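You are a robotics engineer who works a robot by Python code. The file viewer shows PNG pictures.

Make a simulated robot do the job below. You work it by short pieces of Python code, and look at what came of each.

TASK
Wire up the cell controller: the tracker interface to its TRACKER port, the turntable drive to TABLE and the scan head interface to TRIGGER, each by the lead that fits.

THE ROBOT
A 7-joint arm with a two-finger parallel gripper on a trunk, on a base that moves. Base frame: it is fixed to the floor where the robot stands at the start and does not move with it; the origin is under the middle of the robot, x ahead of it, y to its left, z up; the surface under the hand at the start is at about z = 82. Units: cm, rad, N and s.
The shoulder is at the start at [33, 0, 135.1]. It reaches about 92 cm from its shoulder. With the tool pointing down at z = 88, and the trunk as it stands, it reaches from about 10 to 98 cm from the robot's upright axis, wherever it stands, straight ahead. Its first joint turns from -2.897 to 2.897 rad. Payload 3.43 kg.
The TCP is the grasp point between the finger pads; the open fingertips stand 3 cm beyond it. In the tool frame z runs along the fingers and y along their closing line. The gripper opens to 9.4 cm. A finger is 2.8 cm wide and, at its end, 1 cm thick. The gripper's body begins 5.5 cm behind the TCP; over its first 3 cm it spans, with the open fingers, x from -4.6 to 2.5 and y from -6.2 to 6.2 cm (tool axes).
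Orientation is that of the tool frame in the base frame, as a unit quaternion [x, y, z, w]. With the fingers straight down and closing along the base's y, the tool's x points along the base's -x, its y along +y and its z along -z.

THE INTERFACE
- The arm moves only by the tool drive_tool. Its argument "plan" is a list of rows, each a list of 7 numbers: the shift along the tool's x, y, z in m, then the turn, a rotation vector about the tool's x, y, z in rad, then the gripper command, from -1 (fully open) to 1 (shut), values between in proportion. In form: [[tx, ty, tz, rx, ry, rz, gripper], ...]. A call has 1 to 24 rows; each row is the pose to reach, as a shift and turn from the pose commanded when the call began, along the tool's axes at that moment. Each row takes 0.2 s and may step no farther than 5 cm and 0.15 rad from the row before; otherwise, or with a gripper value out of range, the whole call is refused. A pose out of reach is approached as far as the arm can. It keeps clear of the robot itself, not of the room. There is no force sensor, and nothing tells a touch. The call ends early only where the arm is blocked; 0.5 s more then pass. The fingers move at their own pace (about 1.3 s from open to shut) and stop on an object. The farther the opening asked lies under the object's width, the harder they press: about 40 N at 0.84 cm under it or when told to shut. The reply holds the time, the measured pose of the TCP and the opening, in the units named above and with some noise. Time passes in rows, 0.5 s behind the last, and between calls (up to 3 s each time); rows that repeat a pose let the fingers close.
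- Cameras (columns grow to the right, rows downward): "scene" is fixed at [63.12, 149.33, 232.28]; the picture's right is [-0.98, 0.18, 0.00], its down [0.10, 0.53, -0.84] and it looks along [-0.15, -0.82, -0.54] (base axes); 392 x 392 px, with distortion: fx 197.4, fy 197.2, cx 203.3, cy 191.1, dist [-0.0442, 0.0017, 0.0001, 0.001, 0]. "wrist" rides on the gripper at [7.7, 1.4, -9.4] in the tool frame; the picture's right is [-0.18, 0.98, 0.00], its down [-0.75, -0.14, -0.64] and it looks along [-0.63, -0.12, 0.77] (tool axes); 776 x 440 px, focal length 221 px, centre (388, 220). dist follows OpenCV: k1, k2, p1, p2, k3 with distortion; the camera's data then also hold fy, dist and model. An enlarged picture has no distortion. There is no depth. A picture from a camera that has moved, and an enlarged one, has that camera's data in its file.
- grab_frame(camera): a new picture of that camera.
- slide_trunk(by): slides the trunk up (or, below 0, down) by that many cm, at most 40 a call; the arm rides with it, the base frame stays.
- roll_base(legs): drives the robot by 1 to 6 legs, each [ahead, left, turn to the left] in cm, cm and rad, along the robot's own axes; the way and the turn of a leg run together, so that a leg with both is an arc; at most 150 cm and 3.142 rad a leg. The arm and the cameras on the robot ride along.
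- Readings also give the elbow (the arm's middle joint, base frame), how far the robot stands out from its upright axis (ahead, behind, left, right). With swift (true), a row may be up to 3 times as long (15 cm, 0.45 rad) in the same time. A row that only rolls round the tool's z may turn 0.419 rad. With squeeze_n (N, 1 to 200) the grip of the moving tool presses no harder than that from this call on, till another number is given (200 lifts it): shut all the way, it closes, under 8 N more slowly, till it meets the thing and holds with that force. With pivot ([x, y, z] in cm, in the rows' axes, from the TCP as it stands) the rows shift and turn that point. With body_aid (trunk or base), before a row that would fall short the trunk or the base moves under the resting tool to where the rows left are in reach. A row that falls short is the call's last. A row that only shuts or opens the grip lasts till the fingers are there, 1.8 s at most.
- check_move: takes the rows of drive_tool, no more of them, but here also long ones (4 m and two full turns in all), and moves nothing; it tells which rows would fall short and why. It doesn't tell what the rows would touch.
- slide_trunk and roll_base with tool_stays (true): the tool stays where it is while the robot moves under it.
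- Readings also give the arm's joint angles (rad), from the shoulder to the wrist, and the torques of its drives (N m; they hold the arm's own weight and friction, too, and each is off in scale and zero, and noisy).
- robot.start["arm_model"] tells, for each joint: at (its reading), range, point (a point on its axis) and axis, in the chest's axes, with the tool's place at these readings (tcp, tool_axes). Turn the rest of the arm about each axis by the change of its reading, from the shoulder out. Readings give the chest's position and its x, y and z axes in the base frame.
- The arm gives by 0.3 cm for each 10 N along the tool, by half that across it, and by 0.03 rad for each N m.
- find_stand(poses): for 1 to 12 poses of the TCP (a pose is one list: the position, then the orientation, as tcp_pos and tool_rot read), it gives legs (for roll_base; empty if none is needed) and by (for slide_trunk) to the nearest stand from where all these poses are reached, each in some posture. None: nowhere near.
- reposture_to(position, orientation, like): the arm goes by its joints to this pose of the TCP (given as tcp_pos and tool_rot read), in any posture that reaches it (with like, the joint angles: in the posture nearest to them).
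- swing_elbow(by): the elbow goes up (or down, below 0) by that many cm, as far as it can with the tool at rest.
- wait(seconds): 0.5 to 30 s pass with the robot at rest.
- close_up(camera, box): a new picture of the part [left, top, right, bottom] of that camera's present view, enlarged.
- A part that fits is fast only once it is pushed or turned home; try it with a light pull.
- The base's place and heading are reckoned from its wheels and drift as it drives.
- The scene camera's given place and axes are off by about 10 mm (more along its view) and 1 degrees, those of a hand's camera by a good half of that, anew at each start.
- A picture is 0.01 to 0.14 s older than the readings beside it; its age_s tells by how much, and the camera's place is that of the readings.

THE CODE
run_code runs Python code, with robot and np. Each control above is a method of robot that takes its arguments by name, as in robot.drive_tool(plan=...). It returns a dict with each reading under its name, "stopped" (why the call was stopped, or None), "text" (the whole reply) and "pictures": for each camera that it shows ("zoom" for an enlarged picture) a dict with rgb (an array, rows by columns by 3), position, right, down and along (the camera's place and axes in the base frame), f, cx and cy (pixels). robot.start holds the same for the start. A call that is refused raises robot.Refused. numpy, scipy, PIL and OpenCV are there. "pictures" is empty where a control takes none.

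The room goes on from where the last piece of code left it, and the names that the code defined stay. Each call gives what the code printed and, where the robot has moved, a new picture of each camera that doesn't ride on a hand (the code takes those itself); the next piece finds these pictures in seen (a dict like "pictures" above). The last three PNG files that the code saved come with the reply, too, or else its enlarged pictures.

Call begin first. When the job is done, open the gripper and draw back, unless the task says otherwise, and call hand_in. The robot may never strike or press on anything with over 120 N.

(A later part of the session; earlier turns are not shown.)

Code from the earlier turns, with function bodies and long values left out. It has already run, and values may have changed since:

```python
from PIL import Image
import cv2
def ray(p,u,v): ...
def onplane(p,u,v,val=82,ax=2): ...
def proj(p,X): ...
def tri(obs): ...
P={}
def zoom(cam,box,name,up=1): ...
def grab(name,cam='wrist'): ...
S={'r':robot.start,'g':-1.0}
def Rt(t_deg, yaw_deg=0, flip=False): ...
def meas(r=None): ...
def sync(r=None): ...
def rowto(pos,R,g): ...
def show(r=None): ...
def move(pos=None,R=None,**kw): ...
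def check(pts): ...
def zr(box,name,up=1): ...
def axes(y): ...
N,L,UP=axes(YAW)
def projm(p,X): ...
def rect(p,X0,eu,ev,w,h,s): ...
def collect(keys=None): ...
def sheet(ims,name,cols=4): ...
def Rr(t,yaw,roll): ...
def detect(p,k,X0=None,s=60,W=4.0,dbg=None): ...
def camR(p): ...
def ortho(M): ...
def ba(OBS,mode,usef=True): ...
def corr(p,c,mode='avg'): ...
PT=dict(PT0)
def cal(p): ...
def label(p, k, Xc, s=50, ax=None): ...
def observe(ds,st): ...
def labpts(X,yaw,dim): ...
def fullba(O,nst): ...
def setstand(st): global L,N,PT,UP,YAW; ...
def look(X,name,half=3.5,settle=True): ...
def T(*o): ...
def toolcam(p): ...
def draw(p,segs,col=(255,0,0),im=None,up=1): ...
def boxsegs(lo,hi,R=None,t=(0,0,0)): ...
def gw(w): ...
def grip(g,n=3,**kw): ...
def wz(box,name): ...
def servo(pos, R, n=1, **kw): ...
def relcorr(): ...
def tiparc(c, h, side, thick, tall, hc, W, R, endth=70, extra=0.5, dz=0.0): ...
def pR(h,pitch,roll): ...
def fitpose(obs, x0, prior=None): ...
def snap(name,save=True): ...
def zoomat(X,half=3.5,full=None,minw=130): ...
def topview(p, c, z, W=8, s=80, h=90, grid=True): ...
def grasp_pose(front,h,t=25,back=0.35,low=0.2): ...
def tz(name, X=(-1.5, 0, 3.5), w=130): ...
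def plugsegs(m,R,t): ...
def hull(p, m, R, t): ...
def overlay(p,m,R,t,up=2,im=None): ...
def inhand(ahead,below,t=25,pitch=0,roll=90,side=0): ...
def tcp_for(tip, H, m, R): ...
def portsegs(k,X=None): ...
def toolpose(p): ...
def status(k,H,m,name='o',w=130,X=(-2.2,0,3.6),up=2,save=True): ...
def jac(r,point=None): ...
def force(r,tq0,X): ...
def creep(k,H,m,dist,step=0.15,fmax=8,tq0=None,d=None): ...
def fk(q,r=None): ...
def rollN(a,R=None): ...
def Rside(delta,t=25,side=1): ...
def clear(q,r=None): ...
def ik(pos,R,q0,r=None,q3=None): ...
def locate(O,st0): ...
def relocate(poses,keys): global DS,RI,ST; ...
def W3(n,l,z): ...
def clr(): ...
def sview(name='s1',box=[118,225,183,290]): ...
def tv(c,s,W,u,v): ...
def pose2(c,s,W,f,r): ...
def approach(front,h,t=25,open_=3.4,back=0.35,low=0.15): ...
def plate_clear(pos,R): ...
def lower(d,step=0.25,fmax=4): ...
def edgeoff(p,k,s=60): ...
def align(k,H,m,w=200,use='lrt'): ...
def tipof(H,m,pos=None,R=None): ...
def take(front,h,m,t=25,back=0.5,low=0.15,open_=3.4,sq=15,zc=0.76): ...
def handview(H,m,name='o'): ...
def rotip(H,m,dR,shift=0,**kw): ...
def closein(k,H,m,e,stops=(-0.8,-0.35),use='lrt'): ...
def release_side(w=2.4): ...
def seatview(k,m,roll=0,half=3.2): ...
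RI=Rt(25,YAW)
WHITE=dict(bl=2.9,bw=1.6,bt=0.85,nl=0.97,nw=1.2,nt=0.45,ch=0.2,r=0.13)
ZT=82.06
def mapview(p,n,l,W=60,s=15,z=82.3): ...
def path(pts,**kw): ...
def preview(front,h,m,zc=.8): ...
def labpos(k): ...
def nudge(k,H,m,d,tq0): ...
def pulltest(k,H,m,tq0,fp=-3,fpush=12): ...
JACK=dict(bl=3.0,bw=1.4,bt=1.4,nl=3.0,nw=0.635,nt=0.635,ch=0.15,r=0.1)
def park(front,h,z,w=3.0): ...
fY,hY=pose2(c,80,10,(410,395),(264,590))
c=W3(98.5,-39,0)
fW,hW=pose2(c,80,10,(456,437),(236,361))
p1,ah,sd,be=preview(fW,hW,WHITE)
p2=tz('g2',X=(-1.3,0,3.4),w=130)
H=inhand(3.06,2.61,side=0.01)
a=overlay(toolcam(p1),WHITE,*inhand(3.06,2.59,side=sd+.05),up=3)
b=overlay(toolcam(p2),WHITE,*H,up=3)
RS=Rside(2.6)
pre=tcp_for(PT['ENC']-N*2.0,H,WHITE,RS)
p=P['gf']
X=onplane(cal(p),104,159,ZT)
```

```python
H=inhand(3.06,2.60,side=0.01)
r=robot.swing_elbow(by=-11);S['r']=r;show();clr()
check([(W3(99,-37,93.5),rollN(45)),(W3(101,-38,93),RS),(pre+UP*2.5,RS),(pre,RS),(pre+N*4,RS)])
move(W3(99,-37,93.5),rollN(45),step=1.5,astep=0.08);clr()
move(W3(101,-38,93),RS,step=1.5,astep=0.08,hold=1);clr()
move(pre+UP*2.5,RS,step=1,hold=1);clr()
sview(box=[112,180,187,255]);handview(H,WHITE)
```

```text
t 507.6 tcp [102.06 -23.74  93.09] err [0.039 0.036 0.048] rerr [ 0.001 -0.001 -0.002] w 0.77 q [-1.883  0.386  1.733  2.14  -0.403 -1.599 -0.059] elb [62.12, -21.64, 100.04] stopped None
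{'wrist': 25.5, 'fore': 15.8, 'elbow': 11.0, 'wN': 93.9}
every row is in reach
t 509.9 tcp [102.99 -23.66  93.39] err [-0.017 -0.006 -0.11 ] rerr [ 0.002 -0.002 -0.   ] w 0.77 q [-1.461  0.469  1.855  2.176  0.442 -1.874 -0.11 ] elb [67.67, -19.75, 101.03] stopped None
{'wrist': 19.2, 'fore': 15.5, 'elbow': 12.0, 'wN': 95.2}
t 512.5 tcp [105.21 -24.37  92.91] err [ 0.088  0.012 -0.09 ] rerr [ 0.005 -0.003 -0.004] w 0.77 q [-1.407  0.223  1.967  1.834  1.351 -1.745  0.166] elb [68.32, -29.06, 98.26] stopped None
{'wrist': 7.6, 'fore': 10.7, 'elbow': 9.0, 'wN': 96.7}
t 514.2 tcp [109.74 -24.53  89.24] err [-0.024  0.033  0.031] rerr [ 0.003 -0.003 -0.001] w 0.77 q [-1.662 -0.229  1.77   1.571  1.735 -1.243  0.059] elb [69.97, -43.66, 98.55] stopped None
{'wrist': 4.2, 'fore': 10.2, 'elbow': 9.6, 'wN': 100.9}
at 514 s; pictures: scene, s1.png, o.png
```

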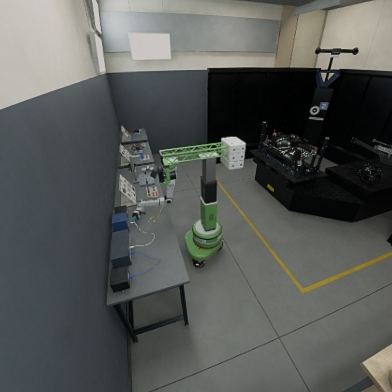

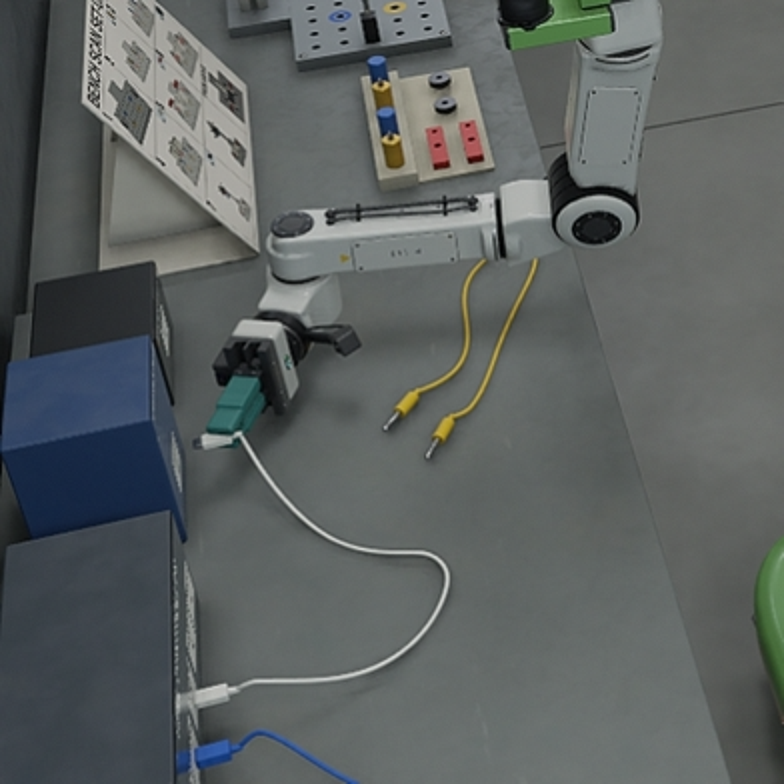

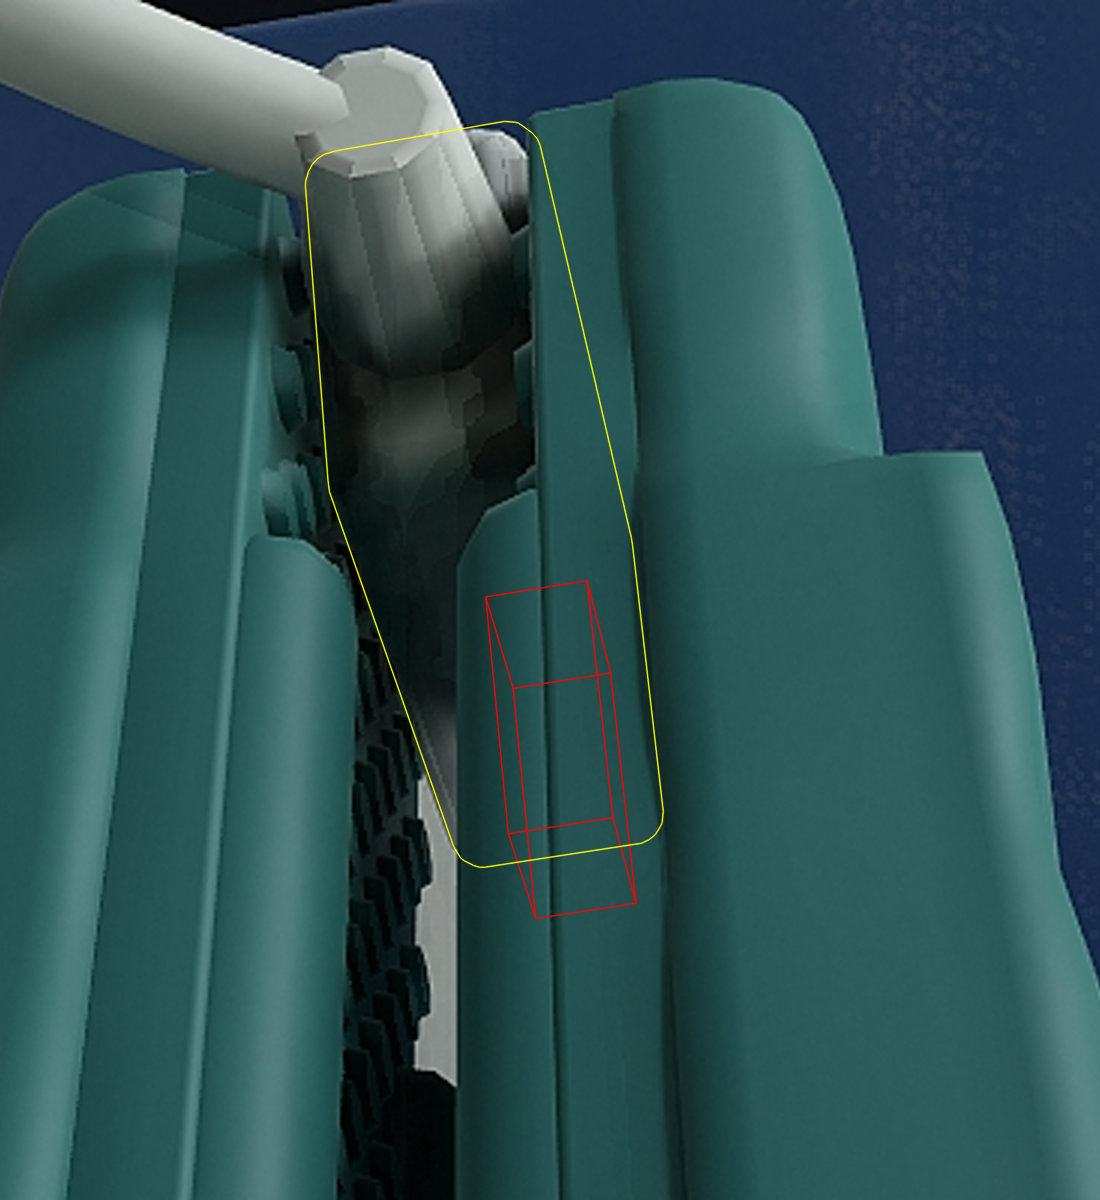

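```python
H=inhand(3.06,2.60,side=-0.035)
ok=lower(2.25);clr()
e=align('ENC',H,WHITE)
if ok:
    e=closein('ENC',H,WHITE,e)
status('ENC',H,WHITE,w=160);clr()
```

```text
z 88.92 cmd 88.97 plate 2.54 [0. 0. 0.]
z 88.64 cmd 88.72 plate 2.26 [0. 0. 0.]
z 88.48 cmd 88.47 plate 2.10 [ 0.1 -0.4  0.4]
z 88.21 cmd 88.22 plate 1.82 [-0.5 -0.1  0.1]
z 87.89 cmd 87.97 plate 1.51 [-0.3 -0.1  0.5]
z 87.72 cmd 87.72 plate 1.34 [-1.1  0.  -0.1]
z 87.52 cmd 87.47 plate 1.15 [-0.6 -0.3  0.4]
z 87.14 cmd 87.22 plate 0.77 [-1.6 -0.7  0.5]
z 87.00 cmd 86.97 plate 0.63 [-0.6 -0.1  0.2]
{'wrist': 2.0, 'fore': 9.3, 'elbow': 9.8, 'wN': 101.0}
tip rel real port [-2.072  0.018  0.336] raw [-2.072 -0.011  0.28 ] {'l': (0.029, 7), 't': (0.056, 80)}
tip rel real port [-0.847  0.013  0.069] raw [-0.847 -0.025 -0.01 ] {'l': (0.033, 24), 'r': (0.043, 4), 't': (0.079, 108)}
tip rel real port [-0.398 -0.036 -0.051] raw [-0.398 -0.003 -0.105] {'l': (-0.039, 22), 'r': (-0.027, 8), 't': (0.054, 108)}
tip rel port N,L,U [-0.398 -0.003 -0.105] ypr [ -0.137   0.964 177.788] w 0.77 tq [0.37, -6.53, 3.85, 9.18, 1.34, 0.03, 0.14]
{'wrist': 1.6, 'fore': 9.1, 'elbow': 10.7, 'wN': 103.2}
at 522 s; pictures: scene, o.png
```

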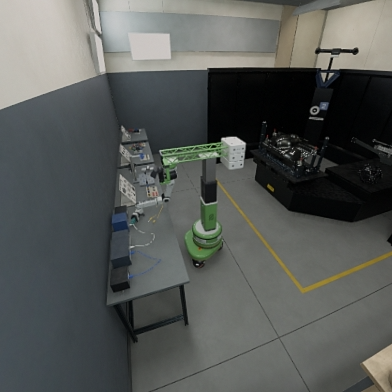

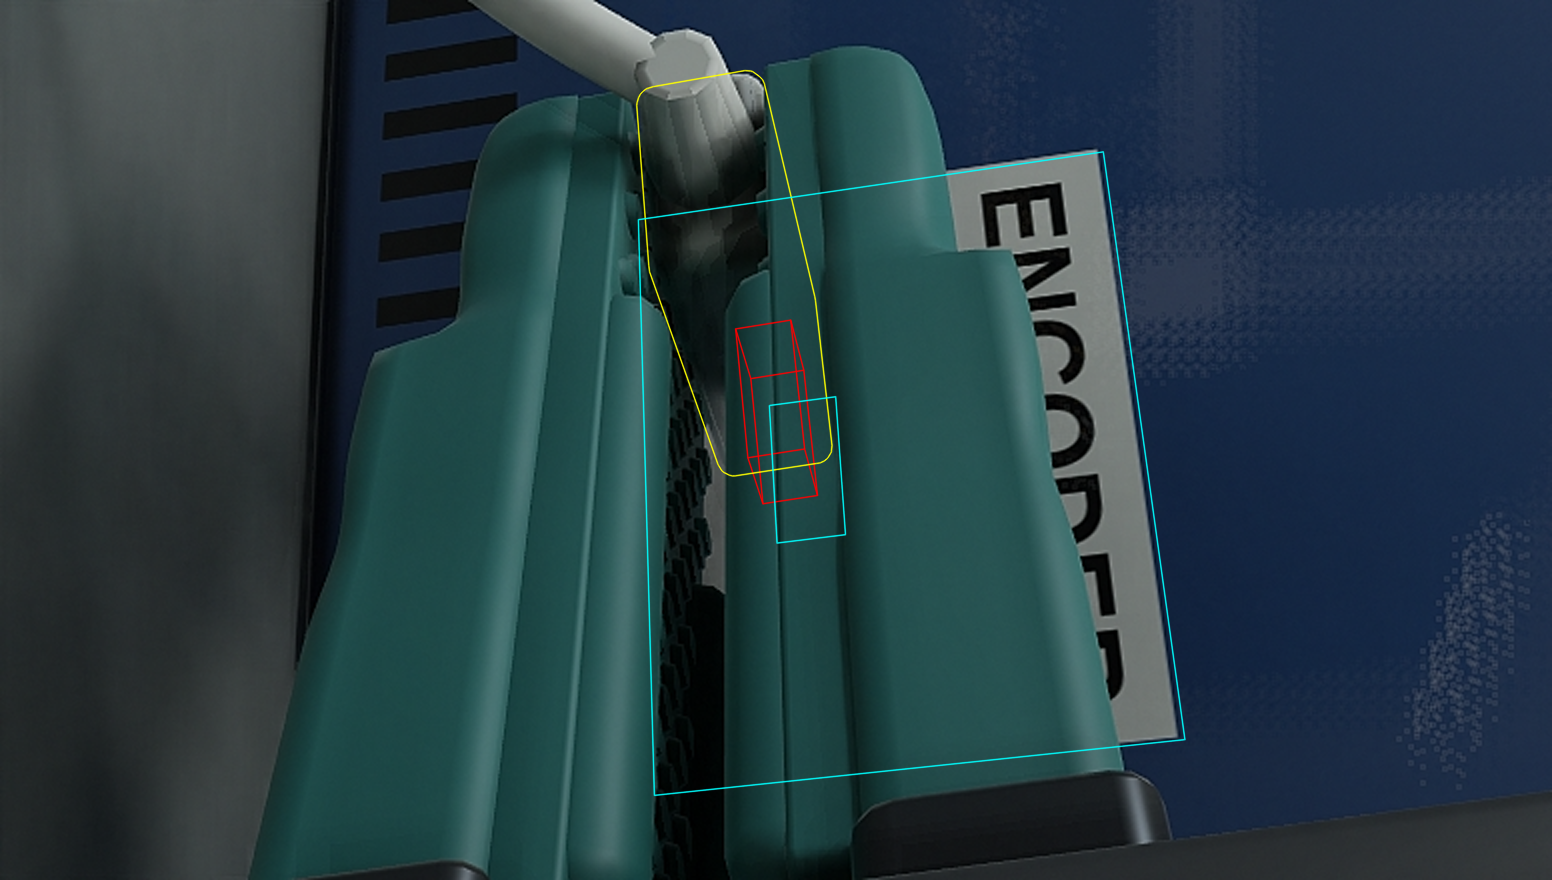

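```python
r=move(S['pos']+N*0.12+UP*0.06+L*0.02,quiet=True);tq0=np.array(r['joint torques']);e=align('ENC',H,WHITE)
for i in range(10):
    F=nudge('ENC',H,WHITE,(0.12,0,0),tq0)
    if F[0]>8.5: break
e=align('ENC',H,WHITE);status('ENC',H,WHITE,w=160);
```

```text
tip rel real port [-0.222 -0.008  0.015] raw [-0.222 -0.048  0.018] {'l': (0.036, 23), 'r': (0.044, 6), 't': (-0.003, 106)}
(0.12, 0, 0) depth -0.09 F [ 1.3  0.3 -0.4] label [ 2.788 -4.18 ]
(0.12, 0, 0) depth 0.04 F [ 1.5 -0.8  1.8] label [ 2.787 -4.209]
(0.12, 0, 0) depth 0.16 F [ 3.1 -0.2  2. ] label [ 2.787 -4.229]
(0.12, 0, 0) depth 0.25 F [ 6.5  0.6 -0.4] label [ 2.791 -4.262]
(0.12, 0, 0) depth 0.34 F [10.1  1.5  1.5] label [ 2.787 -4.327]
tip rel real port [0.304 0.019 0.015] raw [ 0.304  0.022 -0.066] {'l': (0.002, 25), 'r': (-0.007, 8), 't': (0.081, 108)}
tip rel port N,L,U [ 0.304  0.022 -0.066] ypr [  0.261   1.064 177.602] w 0.77 tq [0.2, -7.76, 6.02, 10.94, 1.83, 1.9, 0.16]
at 525 s; pictures: scene, o.png
```

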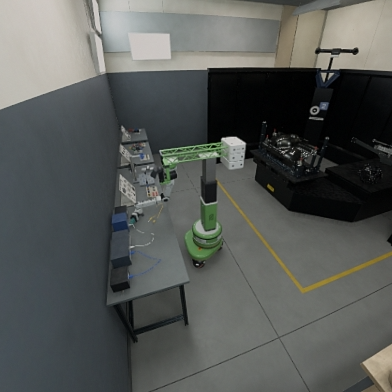

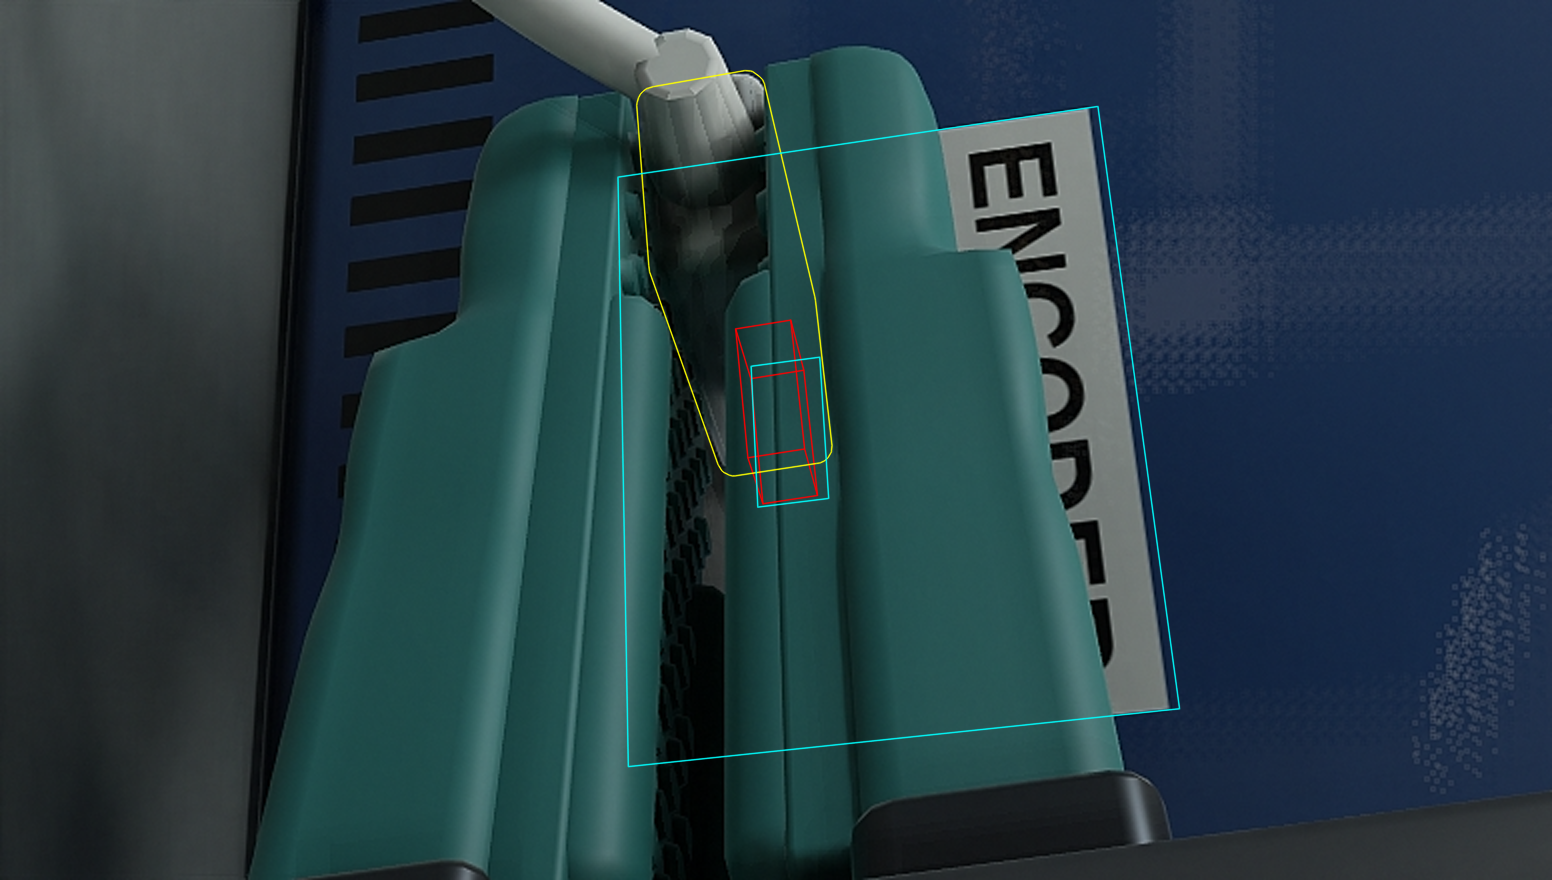

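```python
for i in range(14):
    F=nudge('ENC',H,WHITE,(0.12,0,0),tq0)
    if F[0]>22: break
e=align('ENC',H,WHITE);status('ENC',H,WHITE,w=160);
if e[0]>0.75: pulltest('ENC',H,WHITE,tq0)
```

```text
(0.12, 0, 0) depth 0.35 F [ 9.5  1.6 -0.7] label [ 2.786 -4.342]
(0.12, 0, 0) depth 0.44 F [12.7  1.1 -0.7] label [ 2.777 -4.378]
(0.12, 0, 0) depth 0.47 F [14.2  0.7 -1.3] label [ 2.776 -4.404]
(0.12, 0, 0) depth 0.65 F [12.7  1.5 -1.1] label [ 2.774 -4.554]
(0.12, 0, 0) depth 0.88 F [13.4  2.6 -1.1] label [ 2.771 -4.65 ]
(0.12, 0, 0) depth 0.90 F [16.5  1.8 -1.1] label [ 2.77  -4.673]
(0.12, 0, 0) depth 0.90 F [20.9  2.6 -1.3] label [ 2.769 -4.675]
(0.12, 0, 0) depth 0.90 F [22.6  0.9 -1.7] label [ 2.767 -4.675]
tip rel real port [0.897 0.034 0.002] raw [ 0.897 -0.002 -0.116] {'l': (0.038, 27), 'r': (0.035, 9), 't': (0.118, 108)}
tip rel port N,L,U [ 0.897 -0.002 -0.116] ypr [  0.945   1.041 177.888] w 0.77 tq [1.31, -9.8, 9.87, 10.02, 1.43, 4.71, 0.15]
(-0.3, 0, 0) depth 0.91 F [13.7  0.7 -0.8] label [ 2.77  -4.676]
(-0.3, 0, 0) depth 0.91 F [ 2.5 -0.  -0.3] label [ 2.774 -4.684]
(-0.08, 0, 0) depth 0.90 F [-3.5 -0.9  0. ] label [ 2.771 -4.69 ]
(0.2, 0, 0) depth 0.90 F [ 3.  -0.7 -3.2] label [ 2.77  -4.692]
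(0.2, 0, 0) depth 0.91 F [12.8  1.7 -3.8] label [ 2.77  -4.684]
(-0.35, 0, 0) depth 0.89 F [-3.1 -2.1 -3.2] label [ 2.774 -4.689]
at 531 s; pictures: scene, o.png
```

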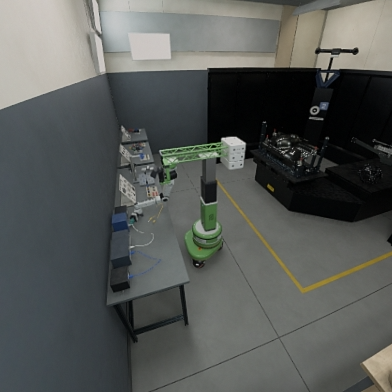

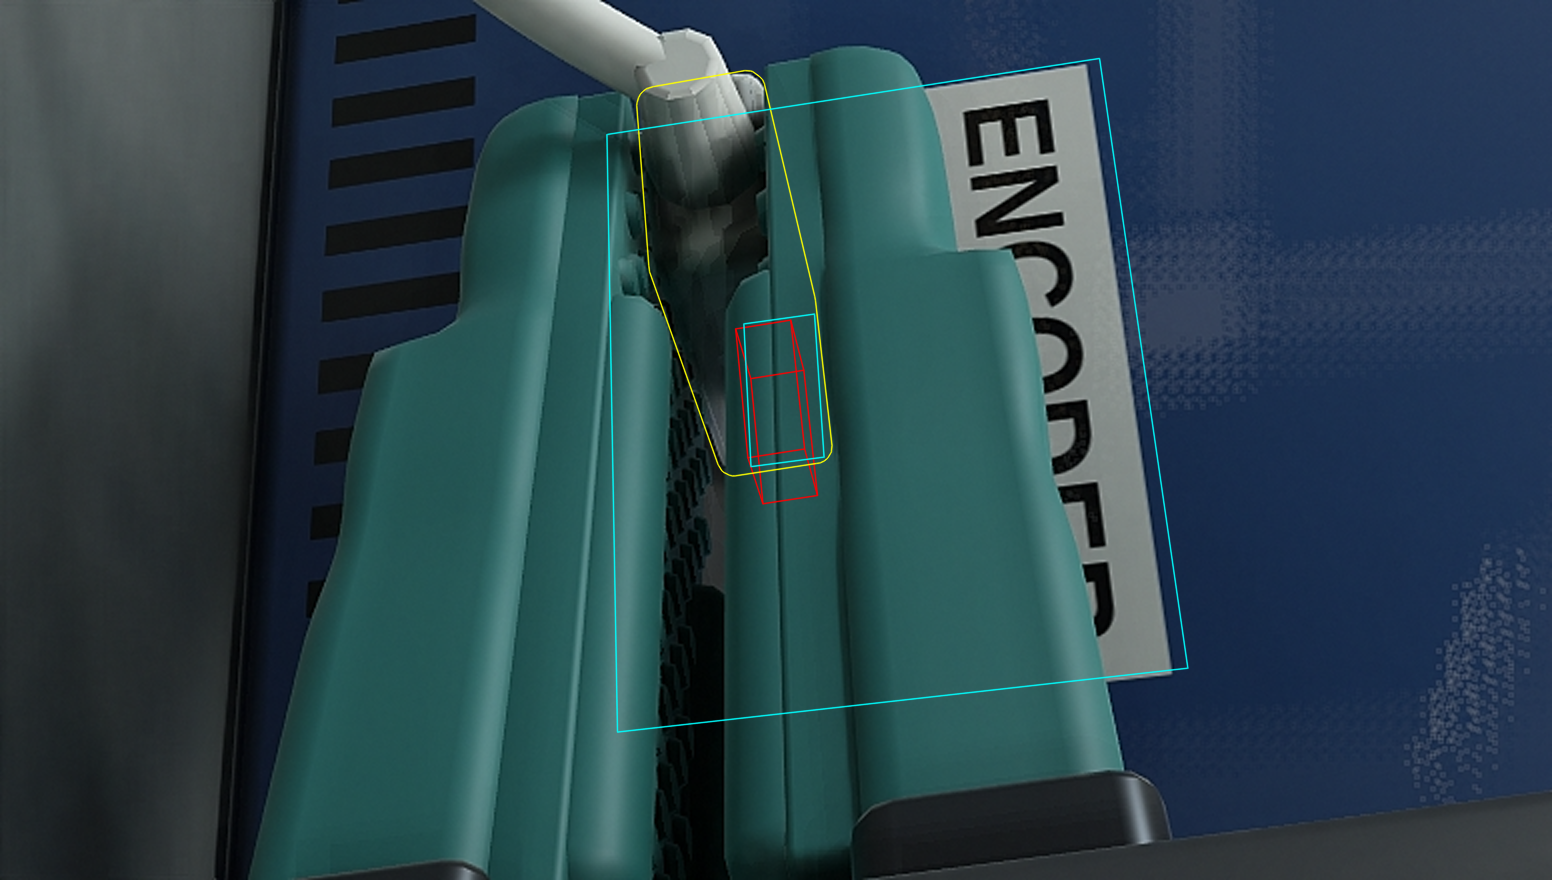

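```python
nudge('ENC',H,WHITE,(0.15,0,0.05),tq0)
release_side(2.0)
a=tz('g1',w=260)['rgb'];Image.fromarray(a).save('o.png');clr()
move(S['pos']-N*2+UP*1.5,step=0.7,quiet=True)
move(S['pos']-N*3+UP*7,step=1.5,quiet=True);clr()
move(W3(100,-38,96),rollN(45),step=2,astep=0.1);clr()
move(W3(99,-34,96),RI,step=2,astep=0.1);clr()
sview(box=[112,185,187,260]);
```

```text
(0.15, 0, 0.05) depth 0.90 F [ 2.1 -1.8 -3.1] label [ 2.774 -4.691]
t 534.8 tcp [111.55 -26.98  86.93] err [-0.052  0.074 -0.068] rerr [-0.002 -0.002  0.002] w 2.02 q [-1.84  -0.358  1.866  1.386  1.89  -1.208 -0.065] elb [73.11, -47.0, 100.21] stopped None
{'wrist': 2.1, 'fore': 9.6, 'elbow': 11.2, 'wN': 103.2}
{'wrist': 9.9, 'fore': 11.0, 'elbow': 8.7, 'wN': 98.2}
t 539.8 tcp [104.08 -24.59  96.04] err [-0.05  -0.077  0.04 ] rerr [ 0.001  0.001 -0.003] w 2.02 q [-1.201 -0.319  1.079  2.265  0.84  -1.367  0.581] elb [65.57, -46.07, 98.89] stopped None
{'wrist': 22.0, 'fore': 14.2, 'elbow': 9.8, 'wN': 97.0}
t 541.8 tcp [102.65 -20.76  96.22] err [ 0.037 -0.08   0.22 ] rerr [ 0.002 -0.002 -0.   ] w 2.02 q [-1.885 -0.159  1.285  2.218 -0.101 -1.812  0.588] elb [69.95, -38.14, 98.01] stopped None
{'wrist': 26.5, 'fore': 14.0, 'elbow': 8.8, 'wN': 96.1}
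at 542 s; pictures: scene, o.png, s1.png
```

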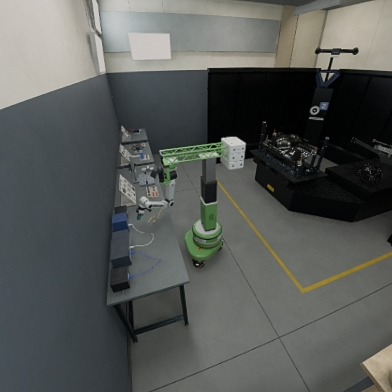

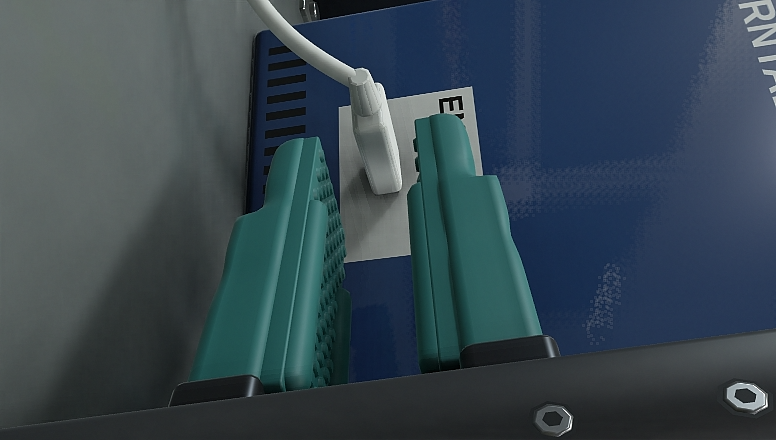

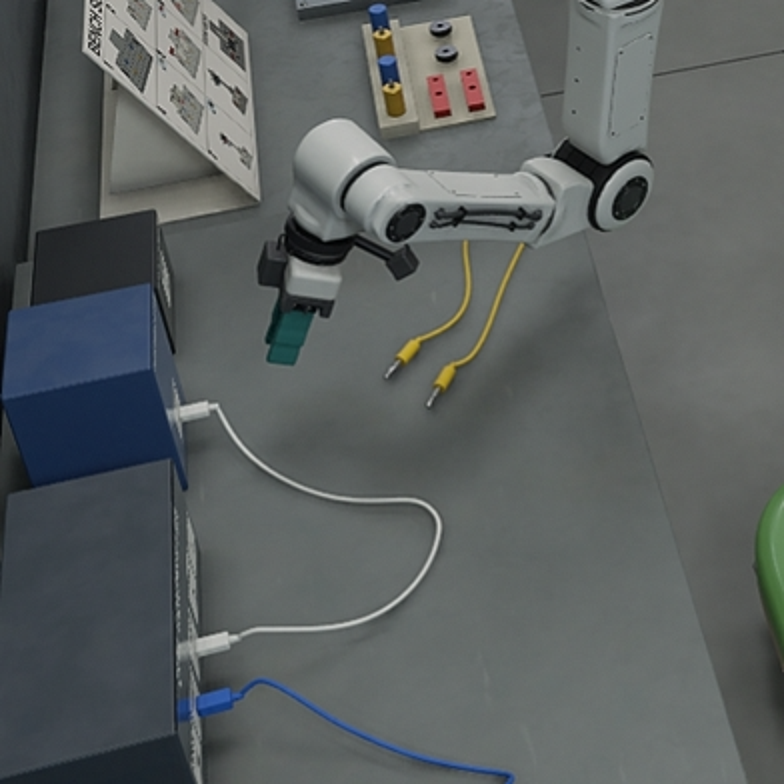

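```python
def elbow_left(like=[-1.6,0.75,1.7,2.1,-0.6,-1.4,-0.4]):
    q0=np.array(S['r']['joint angles']);pos,R=meas();q1,e=ik(pos,R,np.array(like));worst=0;cl=99
    for a in np.linspace(0,1,9):
        q=q0+(q1-q0)*a;ax,pt,tc,Rf=fk(q);worst=max(worst,np.linalg.norm(tc-pos));c=clear(q);cl=min(cl,c['elbow'],c['fore'],c['wrist'])
    print(q1,e,'tool strays',worst,'least clearance',cl)
    if worst<4 and cl>6:
        r=robot.reposture_to(position=[float(x) for x in pos],orientation=[float(x) for x in R.as_quat()],like=[float(x) for x in q1]);sync(r);show()
elbow_left()
grip(gw(3.0),n=0,quiet=True)
pos,R=W3(88,-36,91),Rt(25,40)
check([(pos,R)])
move(pos,R,step=2,astep=0.1,hold=1);clr()
c=W3(87,-38,0);p=look(c+UP*82.75,'y5',6)
Image.fromarray(topview(p,c,ZT+.7,14,60)).save('o.png');
```

```text
[-1.609  0.789  1.664  2.109 -0.659 -1.478 -0.402] 2.953739473950628e-06 tool strays 1.7950950563805472 least clearance 8.5
t 544.7 tcp [102.69 -20.77  96.24] err [0. 0. 0.] rerr [0. 0. 0.] w 2.02 q [-1.616  0.775  1.662  2.112 -0.649 -1.485 -0.391] elb [63.76, -9.79, 107.91] stopped None
every row is in reach
t 547.3 tcp [ 91.97 -24.19  90.91] err [-0.001 -0.081 -0.09 ] rerr [-0.     0.003 -0.004] w 3.0 q [-2.     0.696  2.142  2.358 -0.23  -1.641 -0.965] elb [55.89, -15.0, 104.81] stopped None
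{'wrist': 22.5, 'fore': 18.3, 'elbow': 15.8, 'wN': 88.1}
at 548 s; pictures: scene, y5.png, o.png
```

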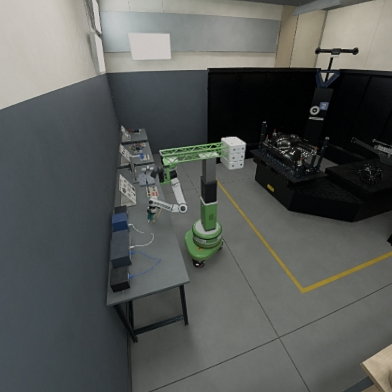

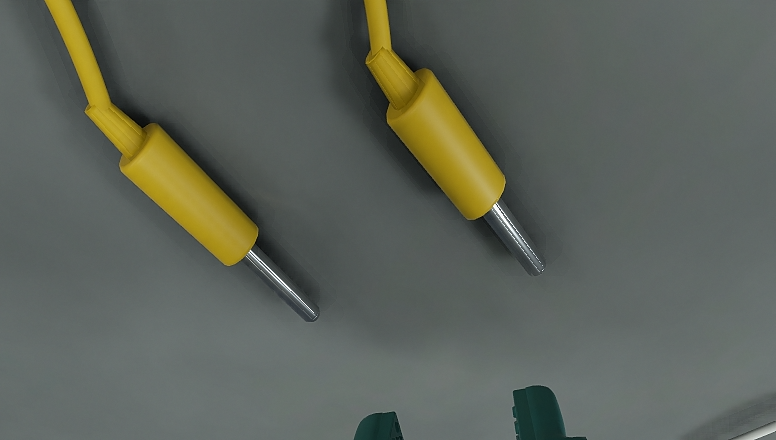

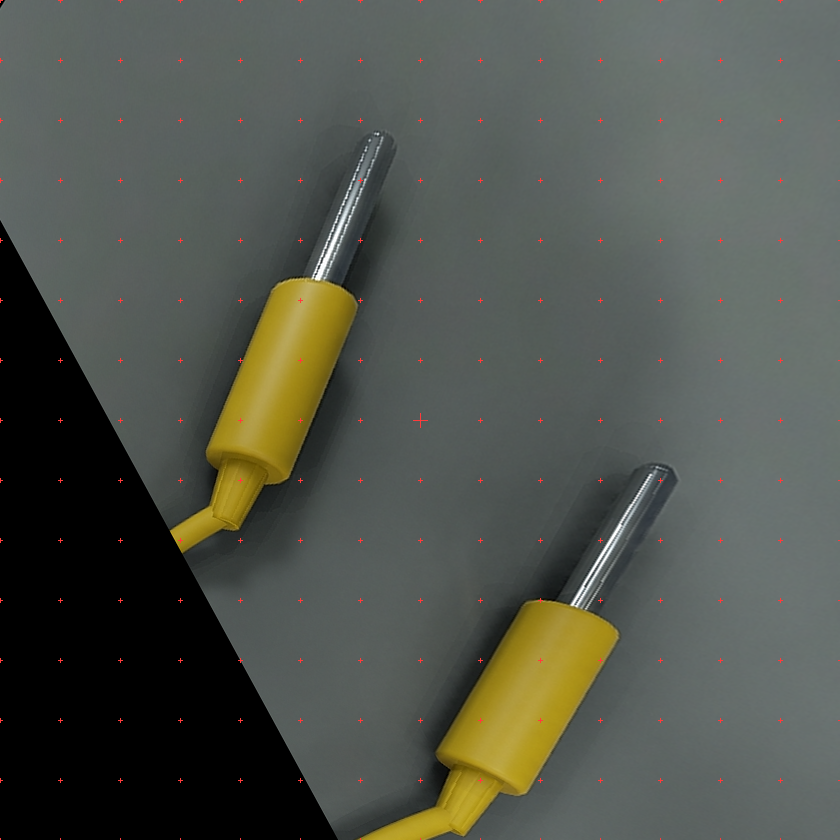

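```python
_hull,_overlay=hull,overlay
def ring(x,r): a=np.linspace(0,2*np.pi,48,endpoint=False);return np.c_[np.full(48,x),r*np.cos(a),r*np.sin(a)]
def hull(p,m,R,t,pin=False):
    if m is not JACK: return _hull(p,m,R,t)
    X=np.r_[ring(0,.3175),ring(m['nl']-.15,.3175),ring(m['nl'],.18)] if pin else np.r_[ring(0,.67),ring(-.03,.7),ring(-m['bl']+.08,.7),ring(-m['bl'],.6)]
    return cv2.convexHull(projm(p,R.apply(X)+t).astype(np.float32))[:,0]
def overlay(p,m,R,t,up=2,im=None):
    if m is not JACK: return _overlay(p,m,R,t,up,im)
    im=draw(p,[],up=up,im=im)
    for pin,col in((False,(0,0,255)),(True,(255,0,0))):
        h=((hull(p,m,R,t,pin)*up-.5)*16).astype(np.int32);cv2.polylines(im,[h],True,col,1,cv2.LINE_AA,4)
    return im
fY,hY=pose2(c,60,14,(314,298),(246,467));fY2,hY2=pose2(c,60,14,(572,620),(480,776))
gp,gR=grasp_pose(fY,hY,25,0.5,0.15);check([(gp+UP*4,gR),(gp,gR)])
approach(fY,hY,open_=3.0,back=0.45,low=0.12);clr()
p1,ah,sd,be=preview(fY,hY,JACK,.7)
p1=tz('g1',X=(-2,0,3.6),w=130)
a=overlay(toolcam(p1),JACK,*inhand(ah,be,side=sd),up=3);Image.fromarray(a[:1200,700:1650]).save('o.png')
```

```text
front [ 89.477 -24.19 ] heading 68.1 len 3.04
front [ 93.777 -29.557] heading 59.5 len 3.02
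every row is in reach
t 551.7 tcp [ 88.15 -26.93  85.58] err [-0.212  0.031  0.089] rerr [-0.002 -0.001 -0.001] w 3.0 q [-2.112  0.6    2.398  2.297  0.042 -1.772 -1.442] elb [54.9, -19.28, 102.67] stopped None
{'wrist': 17.1, 'fore': 14.8, 'elbow': 13.4, 'wN': 87.0}
3.0736075179427336 -0.21776161732377708 2.892358074207891
at 552 s; pictures: scene, o.png
```

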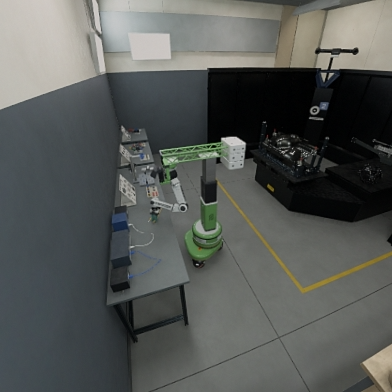

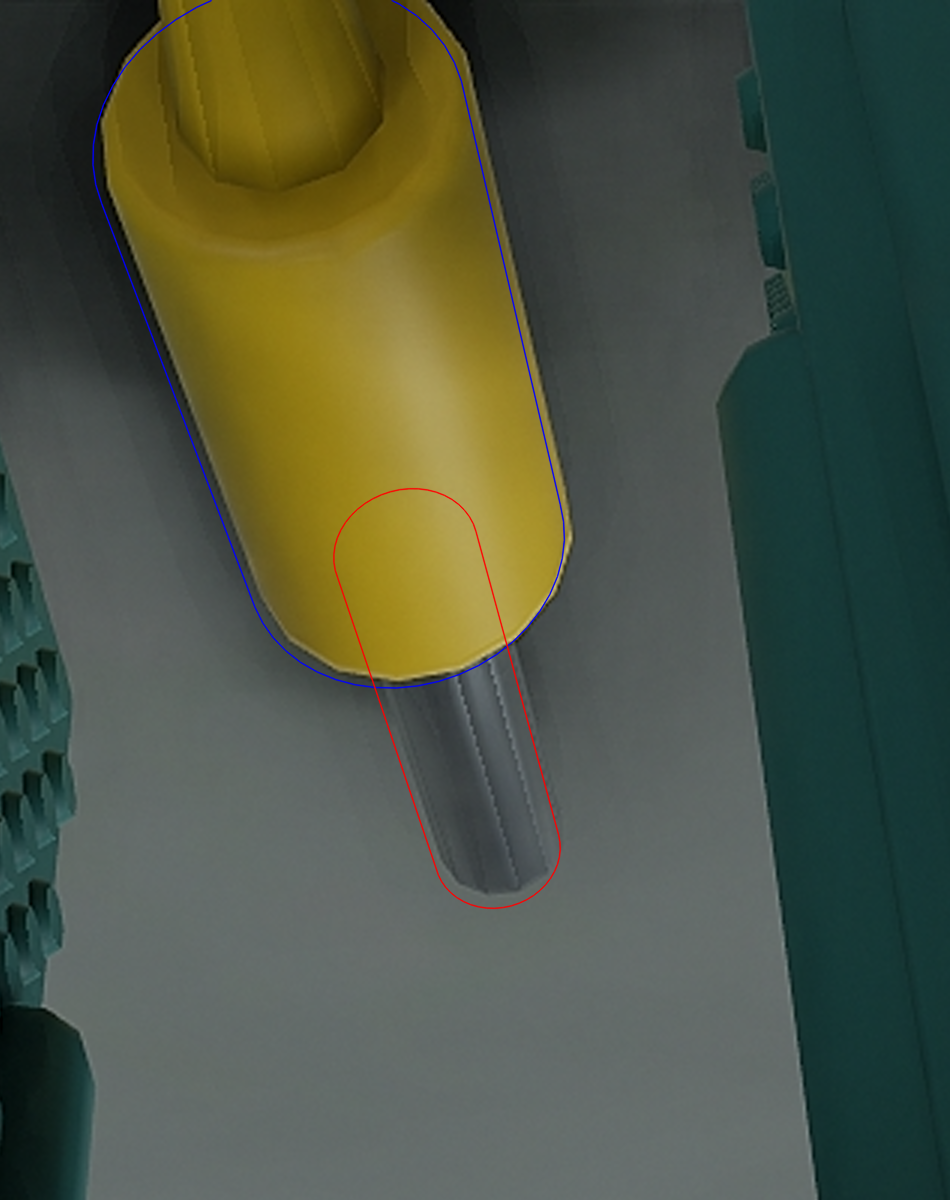

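```python
move(S['pos']-UP*0.12-axes(hY)[1]*0.17,hold=1)
_,ah,sd,be=preview(fY,hY,JACK,.7);p1=tz('g1',X=(-1.8,0,3.6),w=140)
grip(1.0,n=4,squeeze_n=30)
move(S['pos']+UP*3,step=0.5,hold=1)
p2=tz('g2',X=(-1.8,0,3.6),w=140)
a=overlay(toolcam(p1),JACK,*inhand(ah,be,side=sd),up=3);b=overlay(toolcam(p2),JACK,*inhand(ah,be,side=-0.03),up=3)
sheet([a[:1100,800:1550],b[:1100,800:1550]],'sh',2)
```

```text
t 552.4 tcp [ 88.5  -26.98  85.41] err [-0.019  0.045  0.039] rerr [-0.002 -0.003 -0.004] w 3.0 q [-2.107  0.593  2.395  2.288  0.044 -1.768 -1.438] elb [54.99, -19.4, 102.48] stopped None
3.004040672762955 0.0899911216675694 2.679090127136007
t 554.4 tcp [ 88.52 -27.01  85.44] err [0.001 0.015 0.069] rerr [-0.     0.002  0.004] w 1.27 q [-2.124  0.581  2.4    2.286  0.052 -1.777 -1.426] elb [55.58, -19.65, 102.37] stopped None
t 555.9 tcp [ 88.46 -26.9   88.4 ] err [-0.059  0.125  0.029] rerr [-0.002  0.001  0.004] w 1.27 q [-2.112  0.574  2.349  2.361  0.031 -1.859 -1.393] elb [55.45, -20.0, 101.93] stopped None
at 556 s; pictures: scene, sh.png
```

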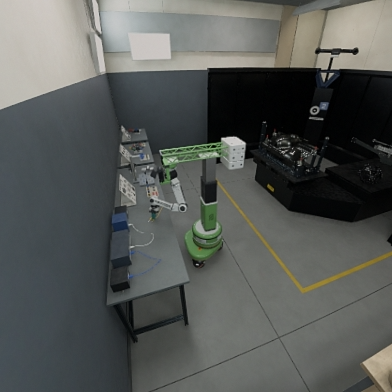

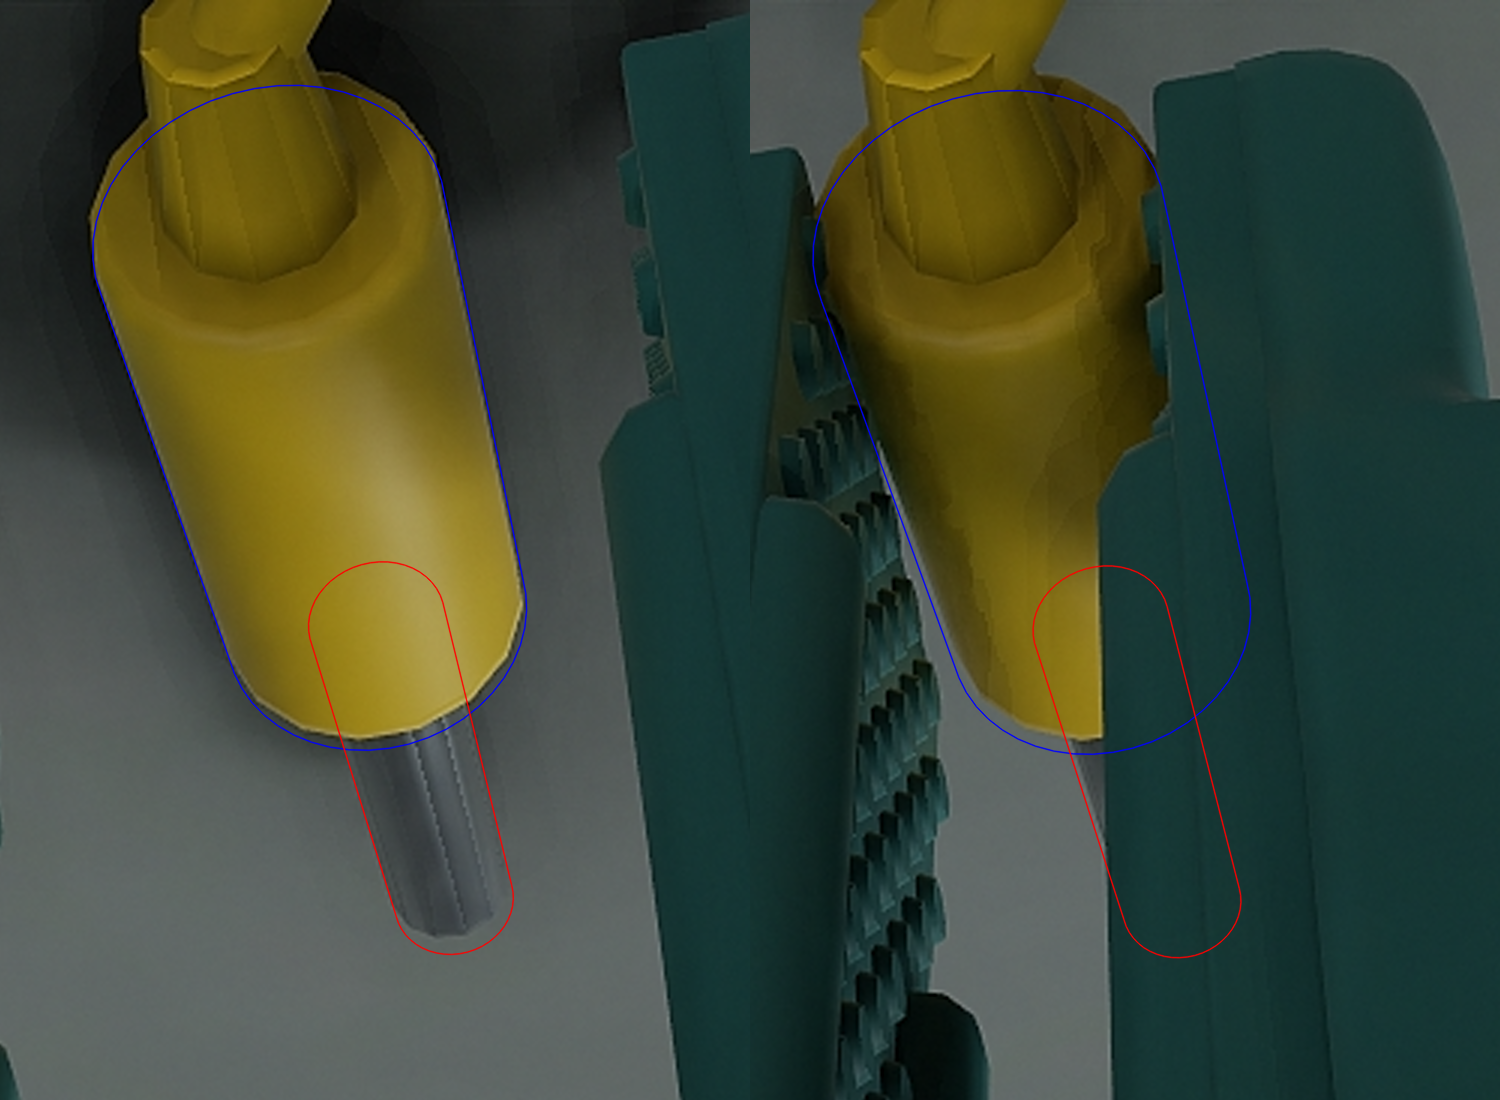

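```python
JACK['nl']=2.97
H=inhand(2.98,2.735,side=-0.02,pitch=0.3)
pre=tcp_for(PT['TRIGGER']-N*2.0,H,JACK,RI);print(pre@N,pre@L,pre[2])
move(W3(86,-32,92),Rt(25,55),step=1.2,astep=0.07,quiet=True)
move(W3(93,-19,93),Rt(25,25),step=1.2,astep=0.07,quiet=True)
move(pre-N*2+UP*1,RI,step=1.2,astep=0.07,quiet=True)
move(pre,RI,step=0.8,hold=1);clr()
e=align('TRIGGER',H,JACK,w=260,use='lrb')
sview(box=[112,190,187,265]);status('TRIGGER',H,JACK,w=220);
```

```text
102.67520337444164 -16.135604309287988 89.29778869859781
t 563.8 tcp [103.68  -2.48  89.3 ] err [-0.226  0.007  0.002] rerr [-0.001 -0.002  0.003] w 1.27 q [-1.637  0.953  1.667  1.548 -0.965 -1.042  0.028] elb [62.6, -5.28, 112.85] stopped None
{'wrist': 21.8, 'fore': 22.3, 'elbow': 23.8, 'wN': 98.0}
tip rel real port [-2.178  0.055  0.086] raw [-2.178  0.055 -0.004] {'t': (0.21, 18), 'b': (0.09, 22)}
tip rel port N,L,U [-2.178  0.055 -0.004] ypr [ 0.128  0.162 89.926] w 1.27 tq [0.12, 10.94, -11.89, 6.39, -0.81, 0.77, 0.12]
at 564 s; pictures: scene, s1.png, o.png
```

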